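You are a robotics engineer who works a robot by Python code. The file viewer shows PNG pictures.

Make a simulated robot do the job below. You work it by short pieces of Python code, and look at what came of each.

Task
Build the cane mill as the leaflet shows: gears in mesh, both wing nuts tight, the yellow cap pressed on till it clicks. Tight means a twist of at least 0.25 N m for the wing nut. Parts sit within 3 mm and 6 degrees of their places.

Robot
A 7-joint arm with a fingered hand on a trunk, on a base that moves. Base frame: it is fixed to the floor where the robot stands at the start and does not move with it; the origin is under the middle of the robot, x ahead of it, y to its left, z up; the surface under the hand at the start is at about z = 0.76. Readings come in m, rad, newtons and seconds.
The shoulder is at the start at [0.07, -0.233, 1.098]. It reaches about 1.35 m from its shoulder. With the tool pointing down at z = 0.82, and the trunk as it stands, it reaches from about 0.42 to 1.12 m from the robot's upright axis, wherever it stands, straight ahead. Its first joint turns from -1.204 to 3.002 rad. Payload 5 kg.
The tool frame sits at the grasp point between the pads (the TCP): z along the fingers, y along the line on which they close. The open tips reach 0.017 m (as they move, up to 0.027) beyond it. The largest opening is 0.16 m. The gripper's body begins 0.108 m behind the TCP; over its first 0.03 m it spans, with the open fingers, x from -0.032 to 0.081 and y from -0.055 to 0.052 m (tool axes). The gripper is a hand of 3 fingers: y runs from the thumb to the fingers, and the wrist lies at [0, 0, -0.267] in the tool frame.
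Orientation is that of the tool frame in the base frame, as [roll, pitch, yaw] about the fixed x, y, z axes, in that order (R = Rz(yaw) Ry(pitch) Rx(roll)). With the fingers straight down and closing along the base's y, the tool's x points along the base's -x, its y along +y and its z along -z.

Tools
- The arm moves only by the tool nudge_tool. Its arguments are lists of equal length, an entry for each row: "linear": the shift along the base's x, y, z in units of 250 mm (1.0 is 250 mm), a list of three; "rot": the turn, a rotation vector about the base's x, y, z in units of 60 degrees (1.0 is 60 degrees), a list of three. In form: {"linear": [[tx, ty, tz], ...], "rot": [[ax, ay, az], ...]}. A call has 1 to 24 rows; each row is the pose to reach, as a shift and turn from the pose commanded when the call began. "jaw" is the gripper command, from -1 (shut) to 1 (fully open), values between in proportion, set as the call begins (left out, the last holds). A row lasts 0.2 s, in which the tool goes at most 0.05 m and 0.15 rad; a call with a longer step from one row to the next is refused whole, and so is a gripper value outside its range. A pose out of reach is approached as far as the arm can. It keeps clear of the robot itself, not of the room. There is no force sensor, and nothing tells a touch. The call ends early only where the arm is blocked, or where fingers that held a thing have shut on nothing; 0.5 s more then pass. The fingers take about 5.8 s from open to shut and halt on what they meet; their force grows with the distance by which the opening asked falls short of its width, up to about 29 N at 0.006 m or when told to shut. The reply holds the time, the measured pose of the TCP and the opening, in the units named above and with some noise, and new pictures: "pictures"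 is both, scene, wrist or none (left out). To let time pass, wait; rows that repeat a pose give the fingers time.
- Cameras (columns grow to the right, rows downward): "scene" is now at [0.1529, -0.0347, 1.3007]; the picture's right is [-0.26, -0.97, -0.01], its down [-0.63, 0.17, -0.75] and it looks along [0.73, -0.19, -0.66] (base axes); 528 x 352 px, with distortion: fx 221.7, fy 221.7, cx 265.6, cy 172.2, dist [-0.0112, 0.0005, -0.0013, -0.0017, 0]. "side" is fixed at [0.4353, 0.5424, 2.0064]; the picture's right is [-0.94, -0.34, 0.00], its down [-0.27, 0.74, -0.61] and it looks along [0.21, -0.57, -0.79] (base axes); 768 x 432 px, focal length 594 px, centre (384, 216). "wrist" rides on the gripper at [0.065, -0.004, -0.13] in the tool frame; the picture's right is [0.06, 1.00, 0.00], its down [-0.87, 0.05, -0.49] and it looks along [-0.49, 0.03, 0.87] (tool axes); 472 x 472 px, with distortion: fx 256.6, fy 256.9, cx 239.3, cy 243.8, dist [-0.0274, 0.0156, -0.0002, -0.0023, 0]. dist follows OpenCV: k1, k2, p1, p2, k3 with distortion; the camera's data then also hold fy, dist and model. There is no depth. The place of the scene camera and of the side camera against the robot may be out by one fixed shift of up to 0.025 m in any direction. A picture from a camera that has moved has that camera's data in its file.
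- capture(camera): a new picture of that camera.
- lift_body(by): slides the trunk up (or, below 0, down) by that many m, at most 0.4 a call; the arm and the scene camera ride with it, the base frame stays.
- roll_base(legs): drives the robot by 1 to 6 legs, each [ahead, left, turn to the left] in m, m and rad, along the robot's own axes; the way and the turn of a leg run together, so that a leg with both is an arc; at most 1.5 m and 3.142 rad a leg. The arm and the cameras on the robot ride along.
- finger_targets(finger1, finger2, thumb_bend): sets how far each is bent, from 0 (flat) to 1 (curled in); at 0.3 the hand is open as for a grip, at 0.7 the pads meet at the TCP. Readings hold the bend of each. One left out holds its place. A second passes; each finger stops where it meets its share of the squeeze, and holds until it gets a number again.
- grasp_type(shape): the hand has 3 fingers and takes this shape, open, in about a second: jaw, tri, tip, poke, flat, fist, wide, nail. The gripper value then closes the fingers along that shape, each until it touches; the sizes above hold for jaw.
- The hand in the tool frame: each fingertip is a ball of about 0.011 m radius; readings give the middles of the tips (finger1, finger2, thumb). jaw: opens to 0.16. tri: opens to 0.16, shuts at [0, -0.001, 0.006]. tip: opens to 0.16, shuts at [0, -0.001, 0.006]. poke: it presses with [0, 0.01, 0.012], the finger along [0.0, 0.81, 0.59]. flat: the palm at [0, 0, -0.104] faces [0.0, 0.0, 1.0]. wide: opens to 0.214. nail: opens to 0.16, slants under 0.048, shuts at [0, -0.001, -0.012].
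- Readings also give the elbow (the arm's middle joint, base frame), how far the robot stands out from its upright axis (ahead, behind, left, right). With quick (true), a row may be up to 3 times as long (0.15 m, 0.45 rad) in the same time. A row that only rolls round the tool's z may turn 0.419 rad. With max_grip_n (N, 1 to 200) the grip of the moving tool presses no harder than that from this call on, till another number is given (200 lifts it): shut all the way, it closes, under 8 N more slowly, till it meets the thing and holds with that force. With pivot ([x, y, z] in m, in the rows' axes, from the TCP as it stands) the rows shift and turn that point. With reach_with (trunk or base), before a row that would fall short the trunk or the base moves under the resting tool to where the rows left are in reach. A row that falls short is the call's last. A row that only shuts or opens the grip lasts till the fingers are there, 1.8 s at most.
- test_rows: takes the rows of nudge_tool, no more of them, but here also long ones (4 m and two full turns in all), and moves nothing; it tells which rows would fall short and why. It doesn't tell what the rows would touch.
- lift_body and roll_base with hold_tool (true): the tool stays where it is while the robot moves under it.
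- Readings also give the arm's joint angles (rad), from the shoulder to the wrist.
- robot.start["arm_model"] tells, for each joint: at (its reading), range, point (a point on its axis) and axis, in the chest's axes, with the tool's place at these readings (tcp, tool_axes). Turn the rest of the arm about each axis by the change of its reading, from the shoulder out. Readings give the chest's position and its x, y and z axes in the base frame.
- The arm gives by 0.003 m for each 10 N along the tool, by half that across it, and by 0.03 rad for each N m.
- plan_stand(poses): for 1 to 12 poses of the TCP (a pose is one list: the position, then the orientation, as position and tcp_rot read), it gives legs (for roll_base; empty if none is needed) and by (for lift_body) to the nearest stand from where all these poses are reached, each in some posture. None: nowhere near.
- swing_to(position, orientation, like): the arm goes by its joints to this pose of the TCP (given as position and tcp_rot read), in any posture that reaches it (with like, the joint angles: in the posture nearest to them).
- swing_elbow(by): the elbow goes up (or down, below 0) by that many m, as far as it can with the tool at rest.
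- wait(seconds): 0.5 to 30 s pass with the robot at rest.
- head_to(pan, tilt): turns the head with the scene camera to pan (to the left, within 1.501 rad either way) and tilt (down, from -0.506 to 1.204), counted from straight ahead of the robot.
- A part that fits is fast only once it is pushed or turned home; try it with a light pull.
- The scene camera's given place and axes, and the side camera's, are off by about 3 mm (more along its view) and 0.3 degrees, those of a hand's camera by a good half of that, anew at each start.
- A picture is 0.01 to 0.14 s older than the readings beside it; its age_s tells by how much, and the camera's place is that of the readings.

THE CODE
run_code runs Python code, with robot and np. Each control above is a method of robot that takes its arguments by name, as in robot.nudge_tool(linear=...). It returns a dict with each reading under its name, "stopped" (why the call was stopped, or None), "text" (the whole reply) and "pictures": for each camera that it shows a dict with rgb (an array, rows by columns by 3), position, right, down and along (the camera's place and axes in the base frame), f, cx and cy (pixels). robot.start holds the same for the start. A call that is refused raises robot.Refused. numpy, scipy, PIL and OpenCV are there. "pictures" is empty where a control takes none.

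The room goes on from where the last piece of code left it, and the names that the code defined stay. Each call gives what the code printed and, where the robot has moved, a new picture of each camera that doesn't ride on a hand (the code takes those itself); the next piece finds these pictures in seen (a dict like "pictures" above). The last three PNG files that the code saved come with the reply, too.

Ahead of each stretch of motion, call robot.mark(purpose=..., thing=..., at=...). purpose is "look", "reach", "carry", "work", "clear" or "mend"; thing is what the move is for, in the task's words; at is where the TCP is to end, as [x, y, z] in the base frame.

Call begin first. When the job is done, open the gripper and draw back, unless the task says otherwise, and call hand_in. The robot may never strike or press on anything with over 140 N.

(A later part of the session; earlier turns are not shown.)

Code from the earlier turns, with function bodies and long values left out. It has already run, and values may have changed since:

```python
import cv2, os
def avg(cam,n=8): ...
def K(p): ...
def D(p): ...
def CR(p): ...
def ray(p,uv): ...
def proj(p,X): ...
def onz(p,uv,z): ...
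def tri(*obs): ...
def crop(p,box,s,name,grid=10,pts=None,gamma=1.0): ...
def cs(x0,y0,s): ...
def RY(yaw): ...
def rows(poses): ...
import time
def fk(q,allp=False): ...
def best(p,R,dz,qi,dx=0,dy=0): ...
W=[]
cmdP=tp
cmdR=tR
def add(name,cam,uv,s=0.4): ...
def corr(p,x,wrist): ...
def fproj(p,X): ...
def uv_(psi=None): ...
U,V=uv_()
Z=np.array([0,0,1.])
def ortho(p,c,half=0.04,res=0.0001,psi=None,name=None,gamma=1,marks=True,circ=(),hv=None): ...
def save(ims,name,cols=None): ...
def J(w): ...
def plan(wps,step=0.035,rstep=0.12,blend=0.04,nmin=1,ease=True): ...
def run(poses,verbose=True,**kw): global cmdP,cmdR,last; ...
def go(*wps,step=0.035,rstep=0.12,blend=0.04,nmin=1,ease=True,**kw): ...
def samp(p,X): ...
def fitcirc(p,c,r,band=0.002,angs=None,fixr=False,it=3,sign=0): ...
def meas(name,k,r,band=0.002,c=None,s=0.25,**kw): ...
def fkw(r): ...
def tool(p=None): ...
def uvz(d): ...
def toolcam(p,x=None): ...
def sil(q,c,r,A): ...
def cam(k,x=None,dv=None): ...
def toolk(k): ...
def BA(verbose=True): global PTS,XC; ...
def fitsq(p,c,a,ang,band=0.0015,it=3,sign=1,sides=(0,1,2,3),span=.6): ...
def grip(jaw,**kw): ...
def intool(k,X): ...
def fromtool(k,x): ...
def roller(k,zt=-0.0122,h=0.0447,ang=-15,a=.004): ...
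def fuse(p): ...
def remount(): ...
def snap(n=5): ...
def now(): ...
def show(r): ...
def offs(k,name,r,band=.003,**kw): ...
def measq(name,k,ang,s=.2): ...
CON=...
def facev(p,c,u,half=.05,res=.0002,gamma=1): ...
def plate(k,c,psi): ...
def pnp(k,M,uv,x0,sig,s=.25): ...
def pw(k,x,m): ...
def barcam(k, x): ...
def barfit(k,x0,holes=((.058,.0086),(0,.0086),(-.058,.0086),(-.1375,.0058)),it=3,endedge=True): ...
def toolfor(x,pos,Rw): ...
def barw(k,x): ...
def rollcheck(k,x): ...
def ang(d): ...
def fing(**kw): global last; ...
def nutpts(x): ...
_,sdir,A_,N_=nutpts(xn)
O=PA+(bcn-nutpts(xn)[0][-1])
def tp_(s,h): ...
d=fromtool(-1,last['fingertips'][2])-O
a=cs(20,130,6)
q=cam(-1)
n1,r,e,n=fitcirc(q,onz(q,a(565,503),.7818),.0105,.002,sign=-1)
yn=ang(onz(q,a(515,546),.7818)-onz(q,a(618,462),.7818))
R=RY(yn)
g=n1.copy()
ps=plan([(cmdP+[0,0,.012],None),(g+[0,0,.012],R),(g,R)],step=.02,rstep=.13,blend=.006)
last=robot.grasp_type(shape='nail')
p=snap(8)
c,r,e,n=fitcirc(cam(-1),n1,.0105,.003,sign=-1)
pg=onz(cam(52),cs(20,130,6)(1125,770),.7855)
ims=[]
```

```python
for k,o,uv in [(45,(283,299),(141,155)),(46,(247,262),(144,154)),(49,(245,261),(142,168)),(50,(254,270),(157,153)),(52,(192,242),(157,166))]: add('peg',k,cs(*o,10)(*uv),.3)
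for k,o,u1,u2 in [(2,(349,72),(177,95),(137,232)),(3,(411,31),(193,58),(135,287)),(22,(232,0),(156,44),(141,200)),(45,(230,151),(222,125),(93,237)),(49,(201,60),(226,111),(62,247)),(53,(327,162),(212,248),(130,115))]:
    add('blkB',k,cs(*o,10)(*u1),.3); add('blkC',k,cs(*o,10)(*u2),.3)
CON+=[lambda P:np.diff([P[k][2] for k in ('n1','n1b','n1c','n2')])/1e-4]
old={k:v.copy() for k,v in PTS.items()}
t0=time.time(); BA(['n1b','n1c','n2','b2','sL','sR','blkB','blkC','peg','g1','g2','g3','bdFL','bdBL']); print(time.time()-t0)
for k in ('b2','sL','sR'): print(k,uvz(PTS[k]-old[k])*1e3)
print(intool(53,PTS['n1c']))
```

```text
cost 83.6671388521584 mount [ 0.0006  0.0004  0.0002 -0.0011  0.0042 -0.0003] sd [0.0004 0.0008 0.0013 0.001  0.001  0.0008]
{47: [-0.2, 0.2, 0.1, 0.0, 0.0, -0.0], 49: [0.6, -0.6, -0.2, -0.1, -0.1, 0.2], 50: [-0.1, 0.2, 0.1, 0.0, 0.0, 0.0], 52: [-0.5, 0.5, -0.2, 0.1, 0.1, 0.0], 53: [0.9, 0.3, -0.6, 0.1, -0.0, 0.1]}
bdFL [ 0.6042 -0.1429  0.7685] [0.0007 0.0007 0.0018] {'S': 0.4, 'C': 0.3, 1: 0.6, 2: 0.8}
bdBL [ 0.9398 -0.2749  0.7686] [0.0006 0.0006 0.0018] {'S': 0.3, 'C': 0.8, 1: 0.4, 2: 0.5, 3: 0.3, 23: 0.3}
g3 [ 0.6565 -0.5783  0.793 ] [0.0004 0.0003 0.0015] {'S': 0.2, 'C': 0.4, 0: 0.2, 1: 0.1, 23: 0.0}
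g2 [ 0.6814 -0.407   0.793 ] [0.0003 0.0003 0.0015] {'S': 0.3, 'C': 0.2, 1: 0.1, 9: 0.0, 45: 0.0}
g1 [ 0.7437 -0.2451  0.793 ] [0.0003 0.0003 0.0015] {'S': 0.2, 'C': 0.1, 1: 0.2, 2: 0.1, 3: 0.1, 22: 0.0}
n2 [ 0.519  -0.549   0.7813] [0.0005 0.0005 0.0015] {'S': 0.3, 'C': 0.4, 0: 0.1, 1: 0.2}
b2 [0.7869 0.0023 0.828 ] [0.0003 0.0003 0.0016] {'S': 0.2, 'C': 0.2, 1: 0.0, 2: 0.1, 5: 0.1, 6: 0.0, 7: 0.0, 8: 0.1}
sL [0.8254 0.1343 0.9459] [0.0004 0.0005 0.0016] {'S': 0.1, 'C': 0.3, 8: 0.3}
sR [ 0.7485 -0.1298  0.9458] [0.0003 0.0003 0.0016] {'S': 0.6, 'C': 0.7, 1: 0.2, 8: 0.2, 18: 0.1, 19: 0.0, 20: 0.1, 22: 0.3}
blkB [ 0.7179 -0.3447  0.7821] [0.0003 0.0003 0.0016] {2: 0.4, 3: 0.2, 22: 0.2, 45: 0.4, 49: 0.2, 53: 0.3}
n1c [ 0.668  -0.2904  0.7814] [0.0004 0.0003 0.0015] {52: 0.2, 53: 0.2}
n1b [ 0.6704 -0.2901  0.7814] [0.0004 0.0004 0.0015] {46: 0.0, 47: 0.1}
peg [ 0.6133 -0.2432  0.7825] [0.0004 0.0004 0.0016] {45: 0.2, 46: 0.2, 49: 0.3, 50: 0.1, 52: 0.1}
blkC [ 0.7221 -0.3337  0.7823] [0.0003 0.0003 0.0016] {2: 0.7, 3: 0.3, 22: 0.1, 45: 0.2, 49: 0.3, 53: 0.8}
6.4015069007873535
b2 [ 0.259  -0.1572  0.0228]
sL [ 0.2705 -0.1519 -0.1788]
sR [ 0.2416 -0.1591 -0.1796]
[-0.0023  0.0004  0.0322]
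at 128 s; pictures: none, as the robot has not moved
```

```python
yn+=1.0; R=RY(yn); g=PTS['n1c']-R.apply([0.0003,.0028,0]); g[2]=.7712
go((g+[0,0,.022],R),(g,R),step=.011,blend=.005,jaw=J(0.027))
p=snap(8); c,r,e,n=fitcirc(cam(-1),PTS['n1c'],.0105,.002); print(c,r,e,intool(-1,c))
crop(p,(110,140,370,340),5,'a.png');
```

```text
t 129.7 tool [ 0.6672 -0.2874  0.7704] err uvz mm [-0.7  0.5 -0.8] yaw 25.33 rot err uvz [ 0.06  0.12 -0.21] w 0.0251 stop None
   q [1.658, 0.771, -2.197, 1.911, -1.012, -0.126, -2.499] tips [[0.0142, 0.0234, -0.0105], [-0.0151, 0.0239, -0.0128], [-0.0001, -0.025, -0.0126]]
W 54
[ 0.6672 -0.2907  0.7814] 0.010495112750388343 0.06637796439835833 [-0.0014  0.0029 -0.011 ]
at 130 s; pictures: scene, side, a.png
```

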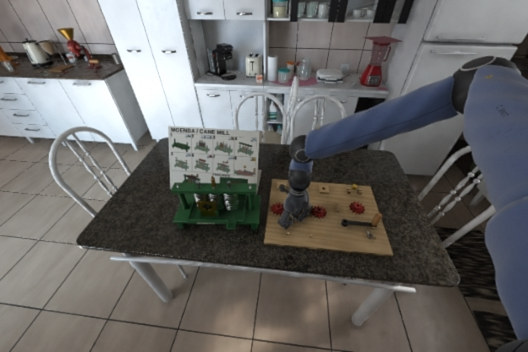

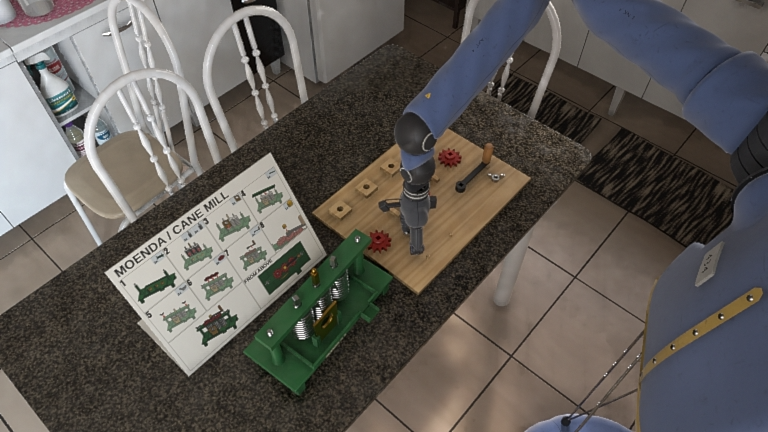

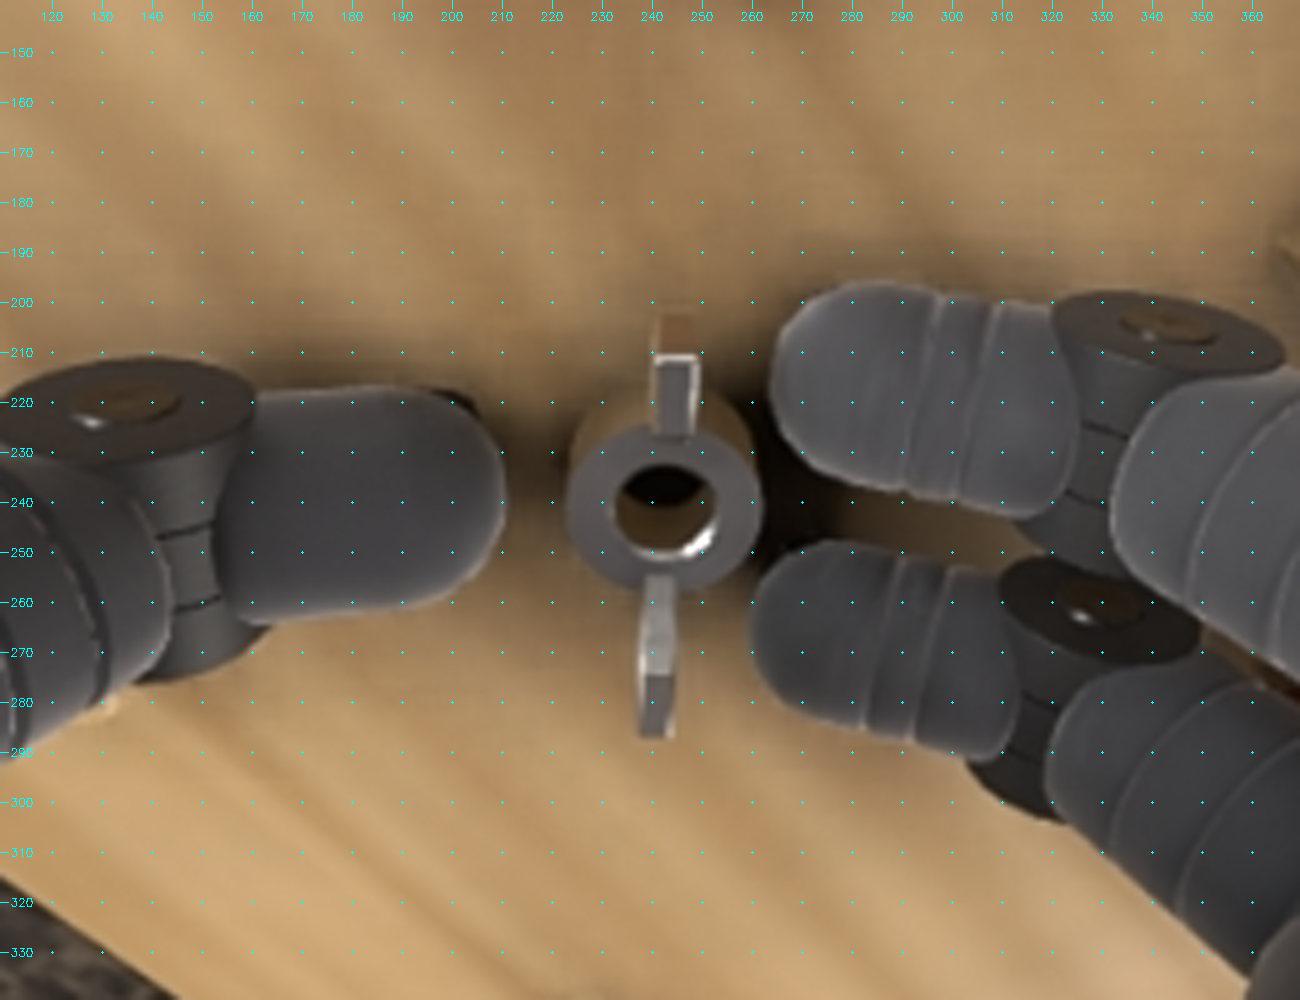

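```python
t=cmdP+cmdR.apply([-.001,0,.0015])
go((t,None),step=.004,verbose=False)
grip(-1,max_grip_n=6)
p=snap(8); c,r,e,n=fitcirc(cam(-1),PTS['n1c'],.0105,.002); print(c,r,e,intool(-1,c))
save([crop(W[k],(170,180,310,310),6.5,None) for k in (-2,-1)],'a.png')
```

```text
t 131.7 tool [ 0.6661 -0.288   0.7706] err uvz mm [-0.5  0.3  0.9] yaw 25.29 rot err uvz [ 0.09  0.21 -0.25] w 0.0111 stop None
   q [1.658, 0.773, -2.197, 1.913, -1.011, -0.129, -2.498] tips [[0.0153, 0.0149, -0.0123], [-0.0146, 0.0145, -0.0121], [0.0009, -0.0195, -0.0138]]
W 55
[ 0.6662 -0.2898  0.7814] 0.010546639674237723 0.4604100333907551 [-0.0006  0.0016 -0.0108]
at 132 s; pictures: scene, side, a.png
```

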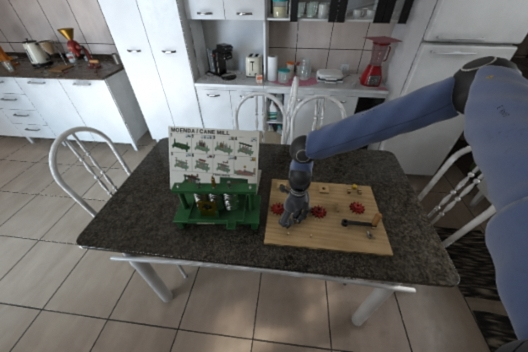

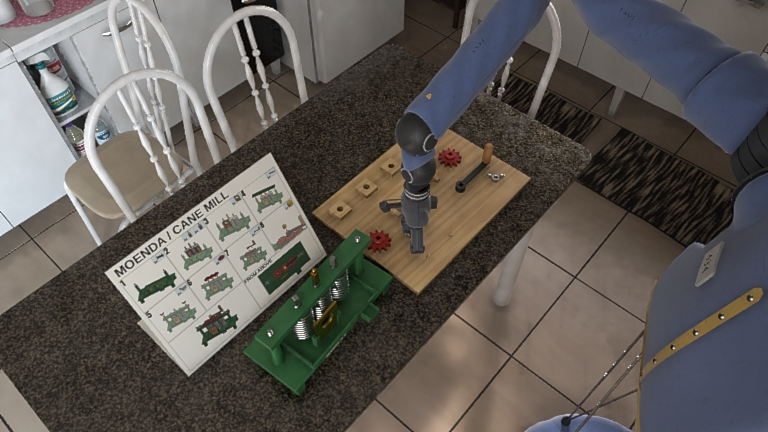

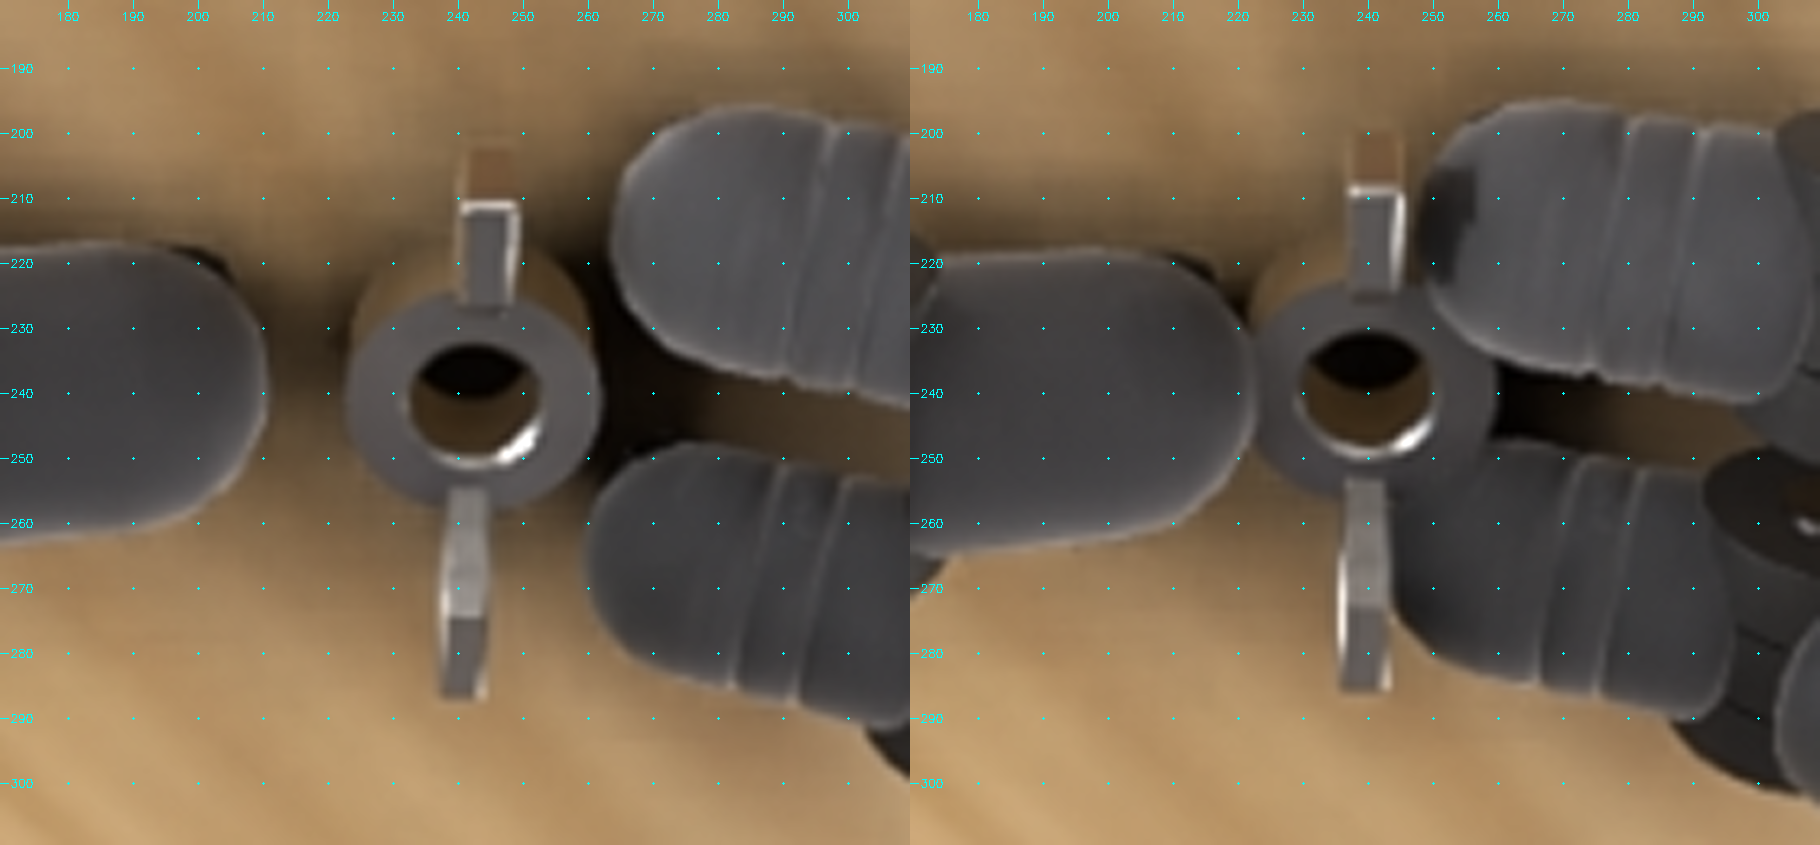

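```python
robot.mark(purpose='carry',thing='first wing nut',at=PTS['sL'].tolist())
go((cmdP+[0,0,.03],None),step=.008)
p=snap(8)
save([crop(W[k],(170,180,310,310),6.5,None) for k in (-2,-1)],'a.png')
```

```text
t 133.4 tool [ 0.6655 -0.2879  0.7991] err uvz mm [-0.4 -0.3 -0.6] yaw 25.28 rot err uvz [ 0.08  0.25 -0.26] w 0.0095 stop None
   q [1.698, 0.782, -2.196, 1.939, -1.035, -0.106, -2.482] tips [[0.015, 0.0137, -0.0116], [-0.0155, 0.0141, -0.0123], [-0.0001, -0.0188, -0.0129]]
W 56
at 133 s; pictures: scene, side, a.png
```

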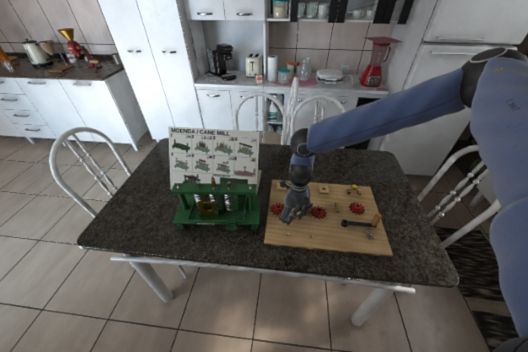

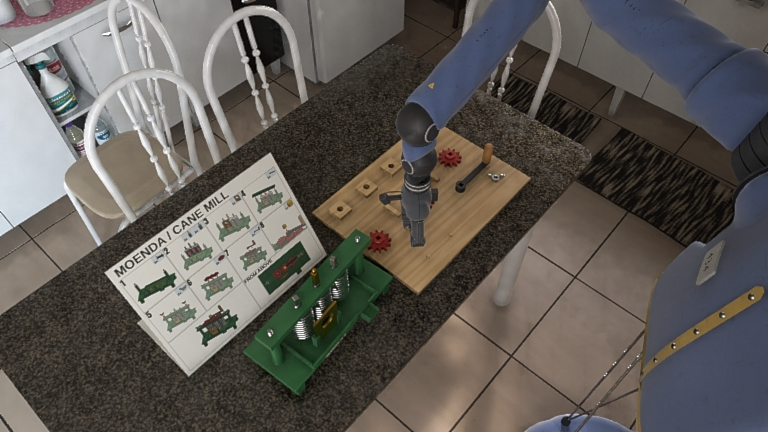

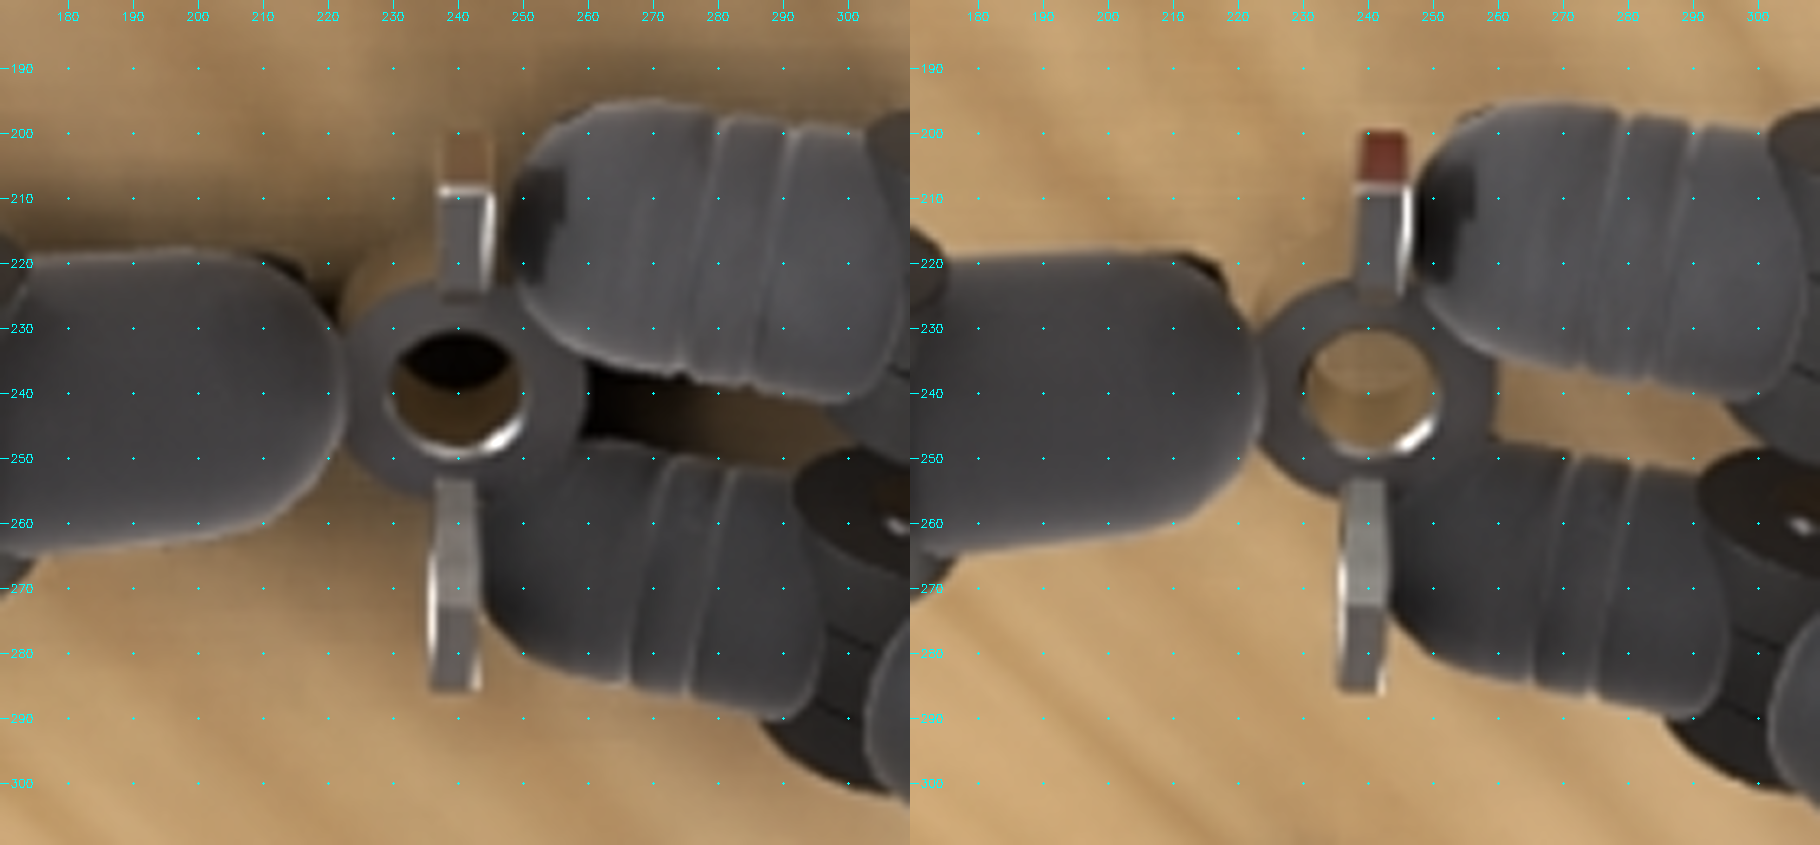

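```python
NB=np.array([-.0003,.0018,.0011])
R=RY(55); t=PTS['sL']-R.apply(NB)
w=t+[0,0,.022]-R.apply([.022,-.008,0])
ps=plan([([.665,-.28,.93],RY(30)),(PTS['b2']-.11*V+[0,0,.172],RY(45)),(w,R)],step=.03,blend=.05)
print(len(ps),robot.test_rows(**rows(ps[:24]))['text'])
run(ps)
p=snap(8); o=offs(-1,'sL',.0048,.0015,sign=-1)
save([crop(p,(130,110,350,330),4.5,None),ortho(cam(-1),PTS['sL'],0.015,0.00005,circ=[.004,.005])],'a.png')
```

```text
23 every row is in reach
fingertips at the last pose, as now bent (base frame): [[0.838, 0.117, 0.981], [0.821, 0.092, 0.981], [0.803, 0.123, 0.982]]
t 138.4 tool [0.8165 0.1134 0.9683] err uvz mm [ 0.  -1.5 -0.6] yaw 54.94 rot err uvz [ 0.03  0.27 -0.06] w 0.0095 stop None
   q [1.834, 0.08, -2.035, 1.449, -1.159, 0.307, -2.73] tips [[0.015, 0.0137, -0.0116], [-0.0155, 0.0141, -0.0123], [-0.0001, -0.0188, -0.0129]]
W 57
sL seen-model uvz [-0.8496  0.0745  0.    ] r 5.23 e 0.21
at 138 s; pictures: scene, side, a.png
```

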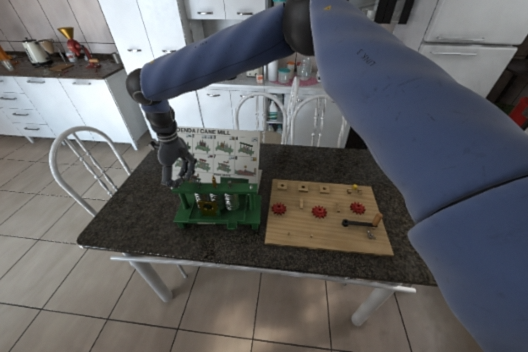

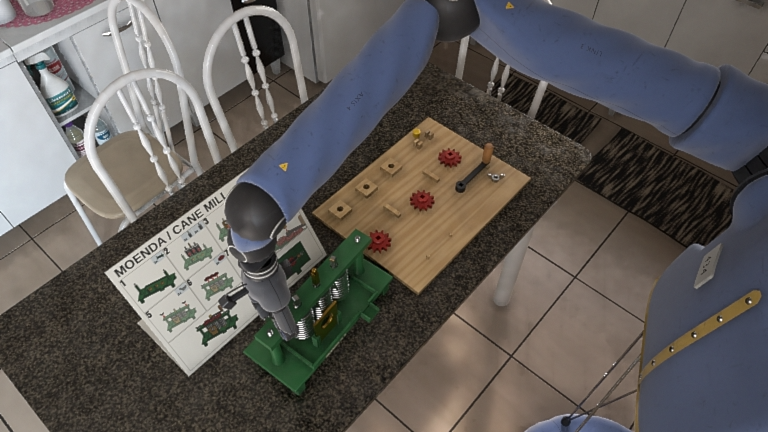

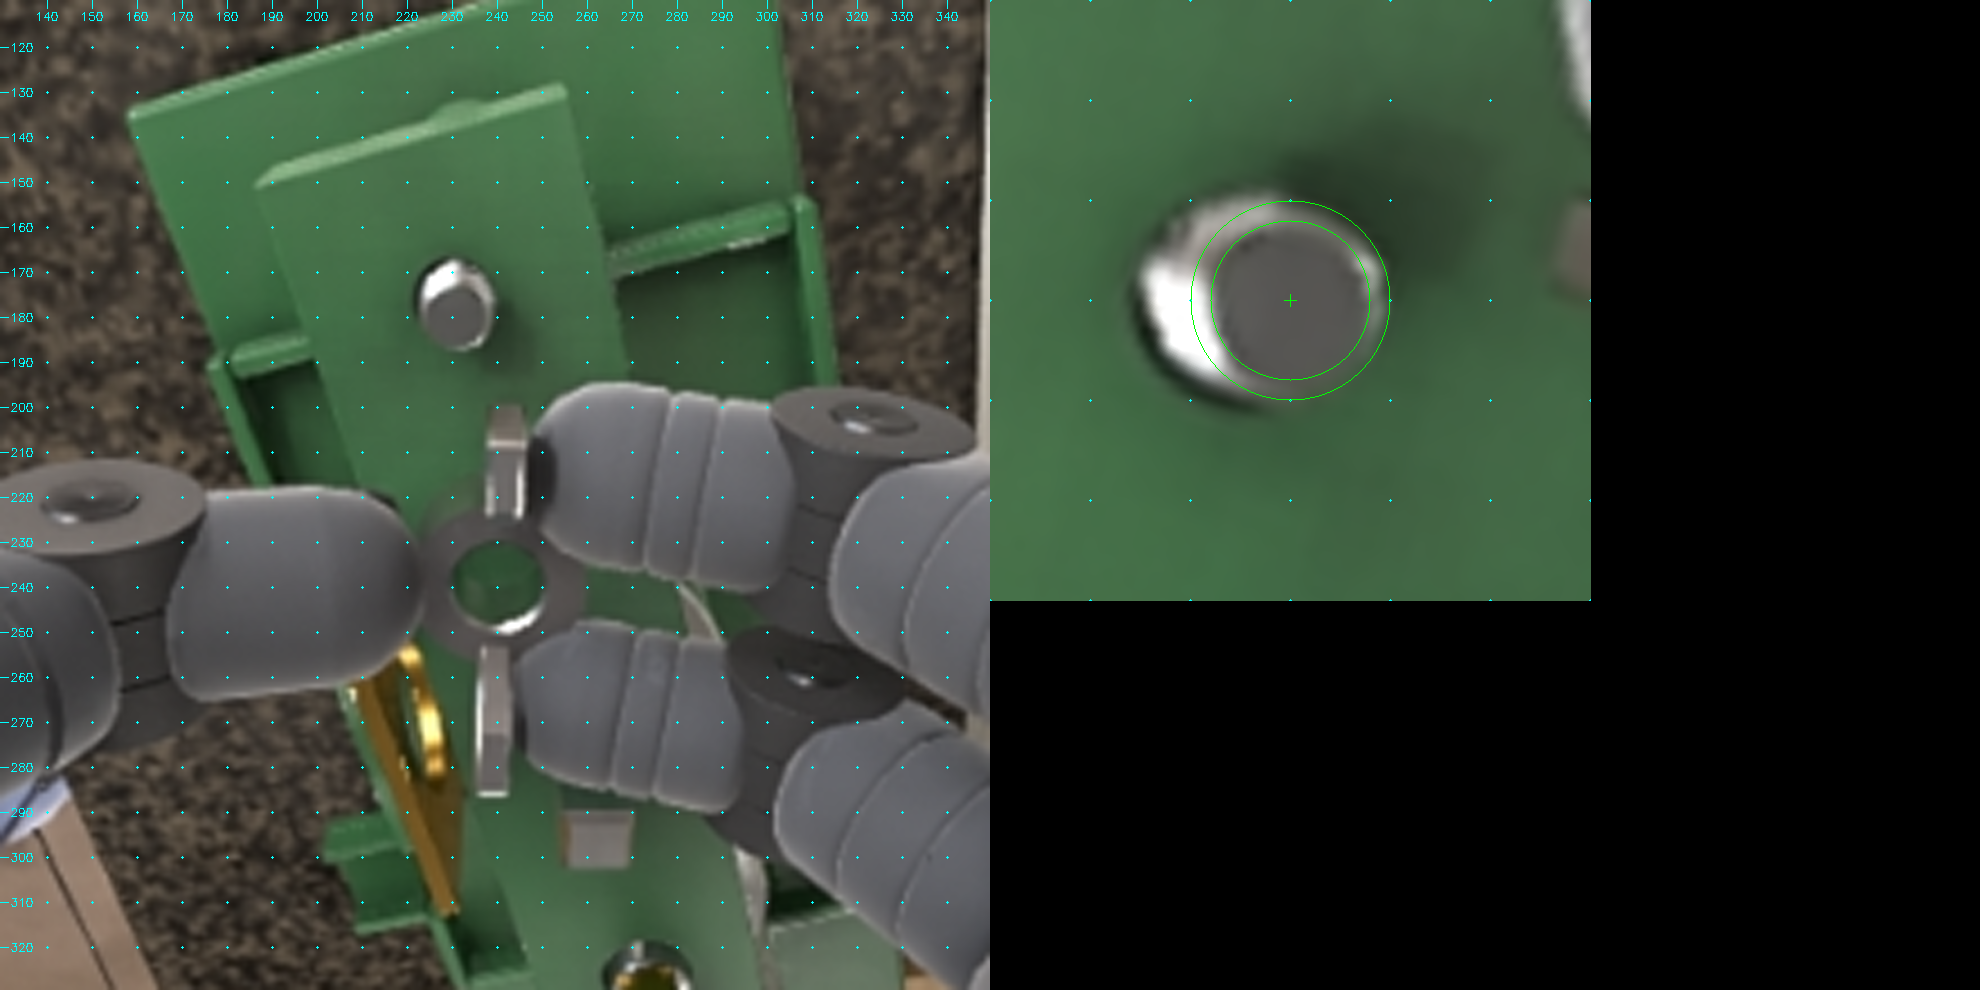

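```python
def track(k0,k1,c,half=.008,srch=.004):
    res=.0001; A=ortho(cam(k0),c,half,res,marks=False).astype(np.float32); B=ortho(cam(k1),c,half+srch,res,marks=False).astype(np.float32)
    m=cv2.matchTemplate(B,A,cv2.TM_CCOEFF_NORMED); _,v,_,l=cv2.minMaxLoc(m); n=int(round(srch/res)); return ((l[0]-n)*U-(l[1]-n)*V)*res,v
a=cs(130,110,4.5); cL=[onz(cam(57),a(255,187),.935),onz(cam(57),a(567,99),.935)]; print([uvz(c-PTS['sL']) for c in cL])
go((t+[0,0,.012],R),(t+[0,0,.002],R),step=.012,blend=.006)
p=snap(8)
O_=[track(57,-1,c,.005) for c in cL]; print([(uvz(o)*1e3,v) for o,v in O_])
e=fromtool(-1,NB)-PTS['sL']-np.mean([o for o,v in O_],0); print(uvz(e)*1e3)
crop(p,(150,130,330,300),5.5,'a.png');
```

```text
[array([-0.0215, -0.0229, -0.0109]), array([-0.0213,  0.0206, -0.0109])]
t 139.6 tool [0.8238 0.1359 0.9488] err uvz mm [-0.2 -0.3 -0.2] yaw 54.95 rot err uvz [ 0.04  0.27 -0.05] w 0.0095 stop None
   q [1.805, 0.035, -2.044, 1.388, -1.148, 0.307, -2.737] tips [[0.015, 0.0137, -0.0116], [-0.0155, 0.0141, -0.0123], [-0.0001, -0.0188, -0.0129]]
W 58
[(array([ 0.4, -0.4,  0. ]), 0.7462307810783386), (array([-1.4,  0.4,  0. ]), 0.7492129802703857)]
[ 0.2829 -0.2965  1.8377]
at 140 s; pictures: scene, side, a.png
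```

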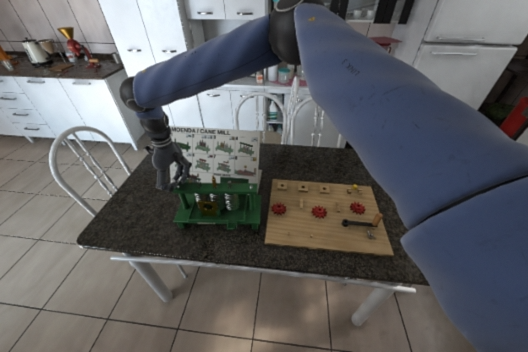

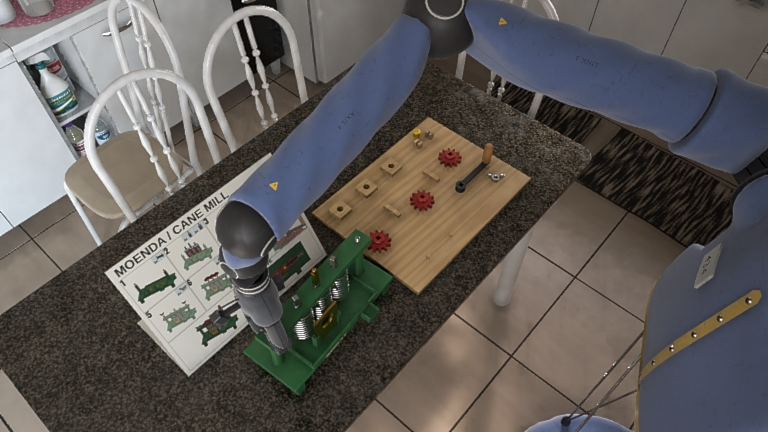

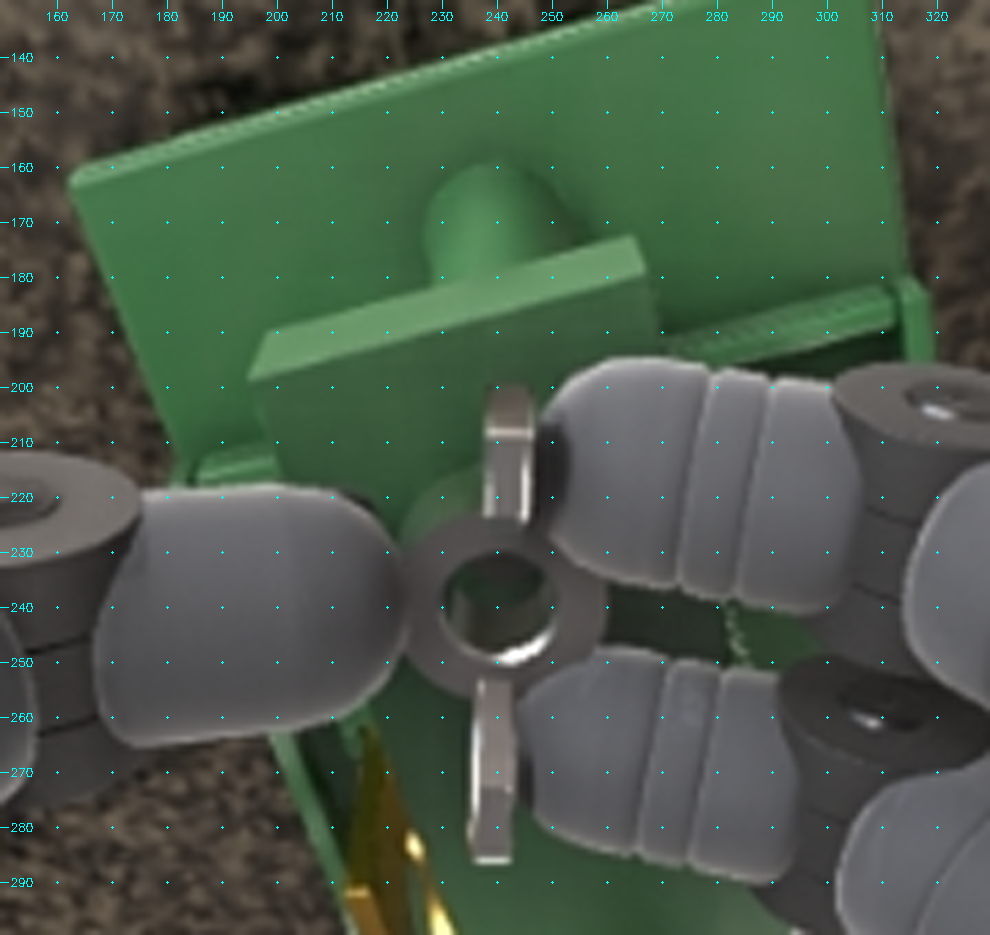

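```python
a=cs(150,130,5.5); print([uvz(onz(cam(-1),a(*q),.935)-c)*1e3 for q,c in zip([(247,380),(646,273)],cL)])
go((cmdP+[0,0,-.005],None),step=.003)
p=snap(8); print(uvz(fromtool(-1,NB)-PTS['sL'])*1e3)
save([crop(W[k],(180,160,300,300),7,None,gamma=.7,pts=fproj(cam(k),cL+[PTS['sL']])) for k in (-2,-1)],'a.png')
```

```text
[array([0.6163, 0.3785, 0.    ]), array([0.2028, 0.5197, 0.    ])]
t 140.9 tool [0.8235 0.1364 0.9445] err uvz mm [-0.6 -0.7  0.5] yaw 54.97 rot err uvz [ 0.1   0.33 -0.03] w 0.0095 stop None
   q [1.801, 0.035, -2.046, 1.386, -1.145, 0.302, -2.738] tips [[0.015, 0.0137, -0.0116], [-0.0155, 0.0141, -0.0123], [-0.0001, -0.0188, -0.0129]]
W 59
[-0.5966 -0.7365 -2.4954]
at 141 s; pictures: scene, side, a.png
```

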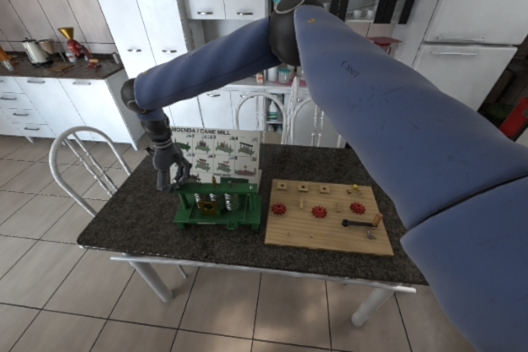

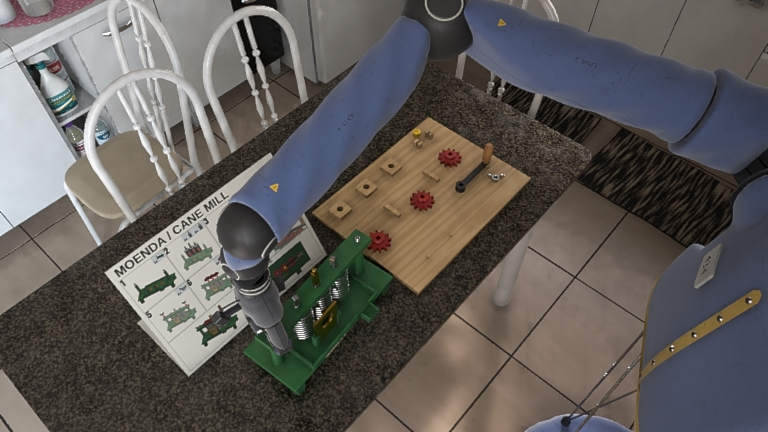

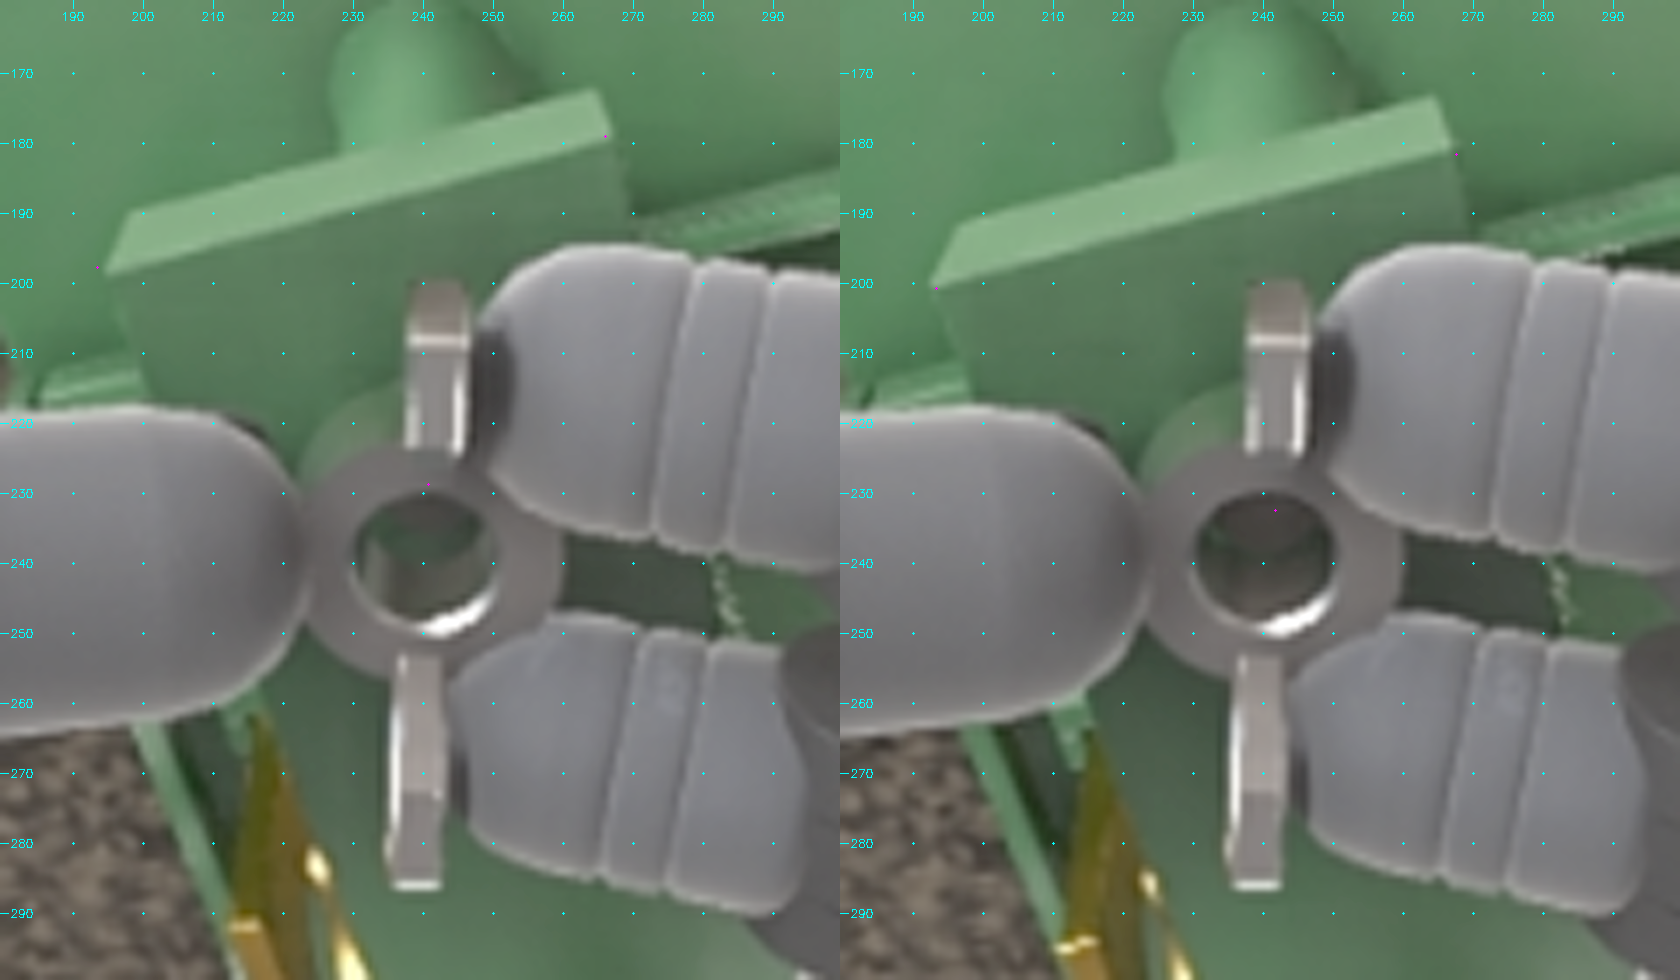

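```python
go((cmdP+[0,0,-.004]+.0003*U+.0002*V,None),step=.003,max_grip_n=10)
p=snap(8); print(uvz(fromtool(-1,NB)-PTS['sL'])*1e3)
save([crop(W[k],(180,160,300,300),7,None,gamma=.7,pts=fproj(cam(k),cL+[PTS['sL']])) for k in (-2,-1)],'a.png')
```

```text
t 141.6 tool [0.8229 0.1353 0.9411] err uvz mm [ 0.3 -1.3  1.1] yaw 54.92 rot err uvz [ 0.05  0.33 -0.08] w 0.0083 stop None
   q [1.798, 0.033, -2.047, 1.384, -1.141, 0.3, -2.738] tips [[0.0144, 0.0133, -0.012], [-0.0149, 0.0118, -0.0115], [-0.0001, -0.0188, -0.0129]]
W 60
[ 0.5916 -1.0686 -5.8804]
at 142 s; pictures: scene, side, a.png
```

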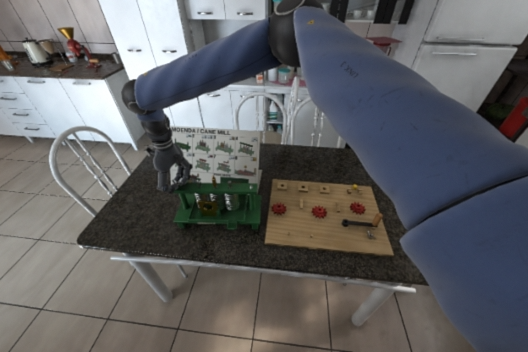

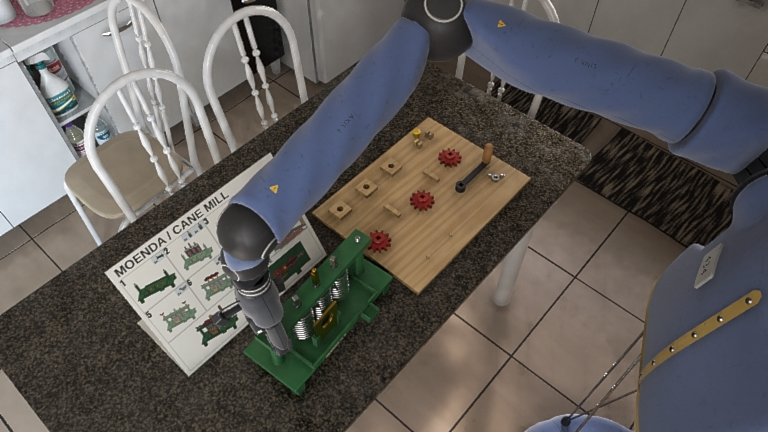

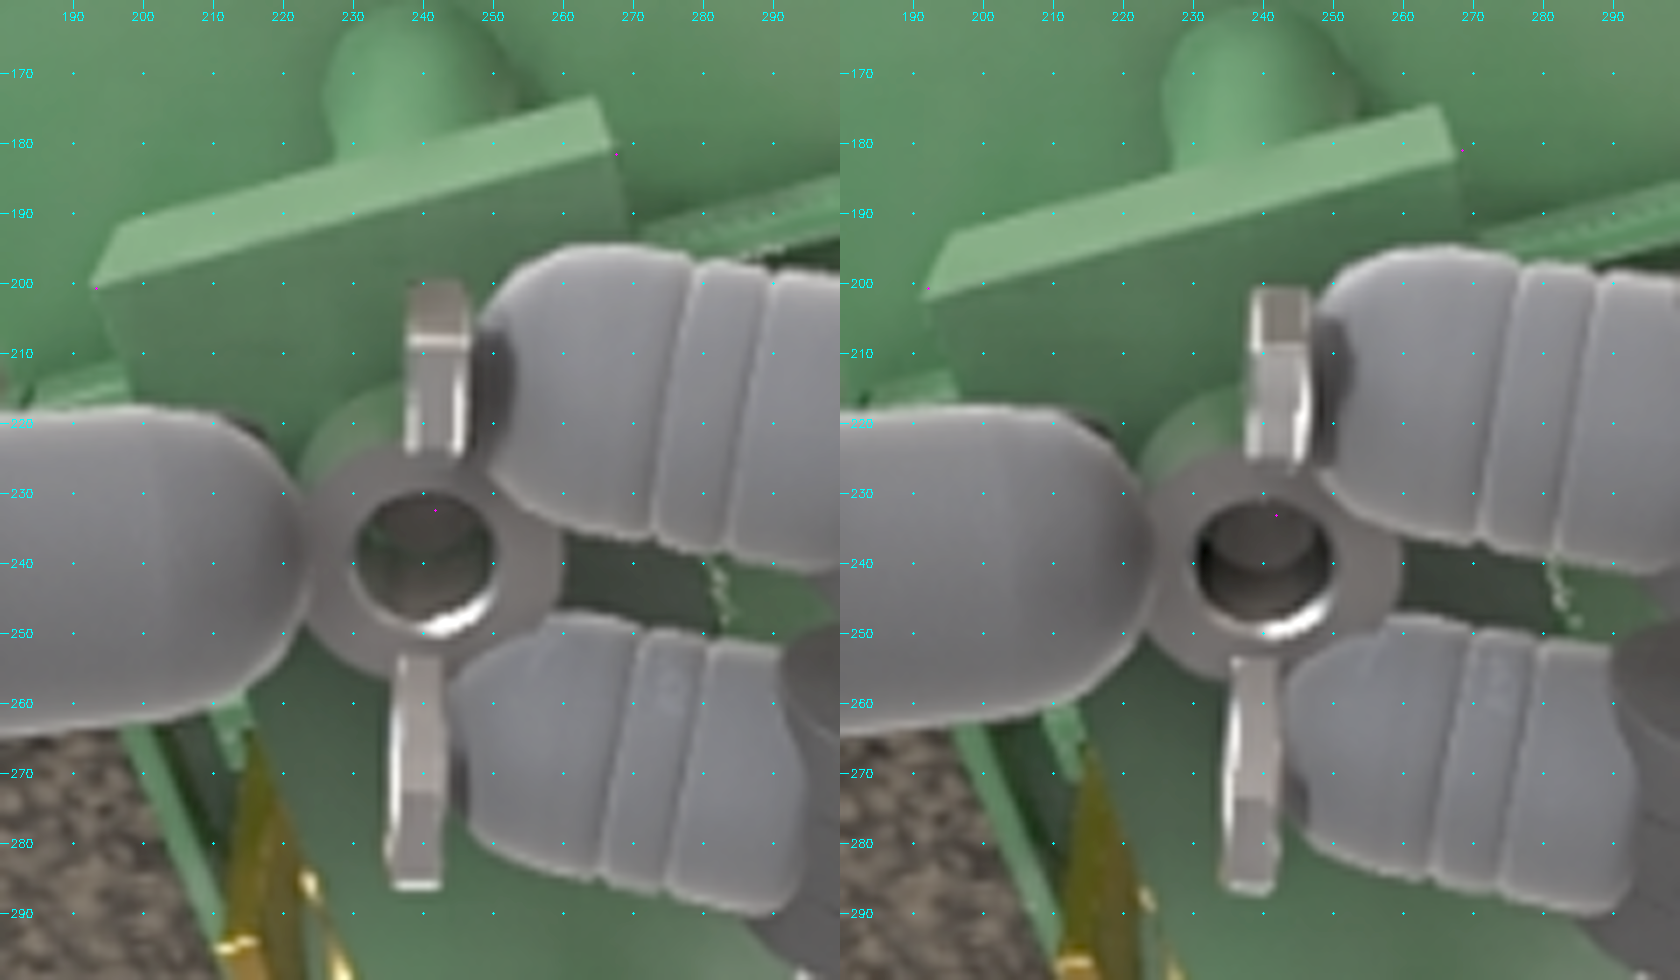

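```python
def yawc(): return np.degrees(cmdR.as_euler('xyz')[2])
def screw(axis,deg,dz,nb,rs=8.2,**kw):
    n=int(np.ceil(abs(deg)/rs)); y0=yawc(); z0=cmdP[2]; ps=[]
    for i in range(1,n+1):
        R=RY(y0-deg*i/n); p=np.array(axis)-R.apply(nb); p[2]=z0+dz*i/n; ps.append((p,R))
    return run(ps,**kw)
def nutview(k,axis,name):
    q=cam(k); P_,R_=toolk(k); print('nut bottom vs stud top',uvz(fromtool(k,NB)-axis)*1e3)
    save([crop(W[k],(180,180,300,300),7,None,gamma=.7,pts=fproj(q,[axis])),ortho(q,[axis[0],axis[1],.935],.063,.00015,gamma=.7)],name)
robot.mark(purpose='work',thing='first wing nut',at=(PTS['sL']-[0,0,.009]).tolist())
screw(PTS['sL'],90,-.0012,NB)
p=snap(8); nutview(-1,PTS['sL'],'a.png')
```

```text
t 144.2 tool [0.8261 0.1358 0.9409] err uvz mm [-0.  -0.6  2.2] yaw -34.87 rot err uvz [0.14 0.17 0.13] w 0.0083 stop None
   q [1.751, 0.047, -1.976, 1.358, -1.216, 0.25, -1.213] tips [[0.0144, 0.0133, -0.012], [-0.015, 0.0138, -0.0122], [-0.0001, -0.0188, -0.0129]]
W 61
nut bottom vs stud top [-0.0087 -0.5646 -6.0195]
at 144 s; pictures: scene, side, a.png
```

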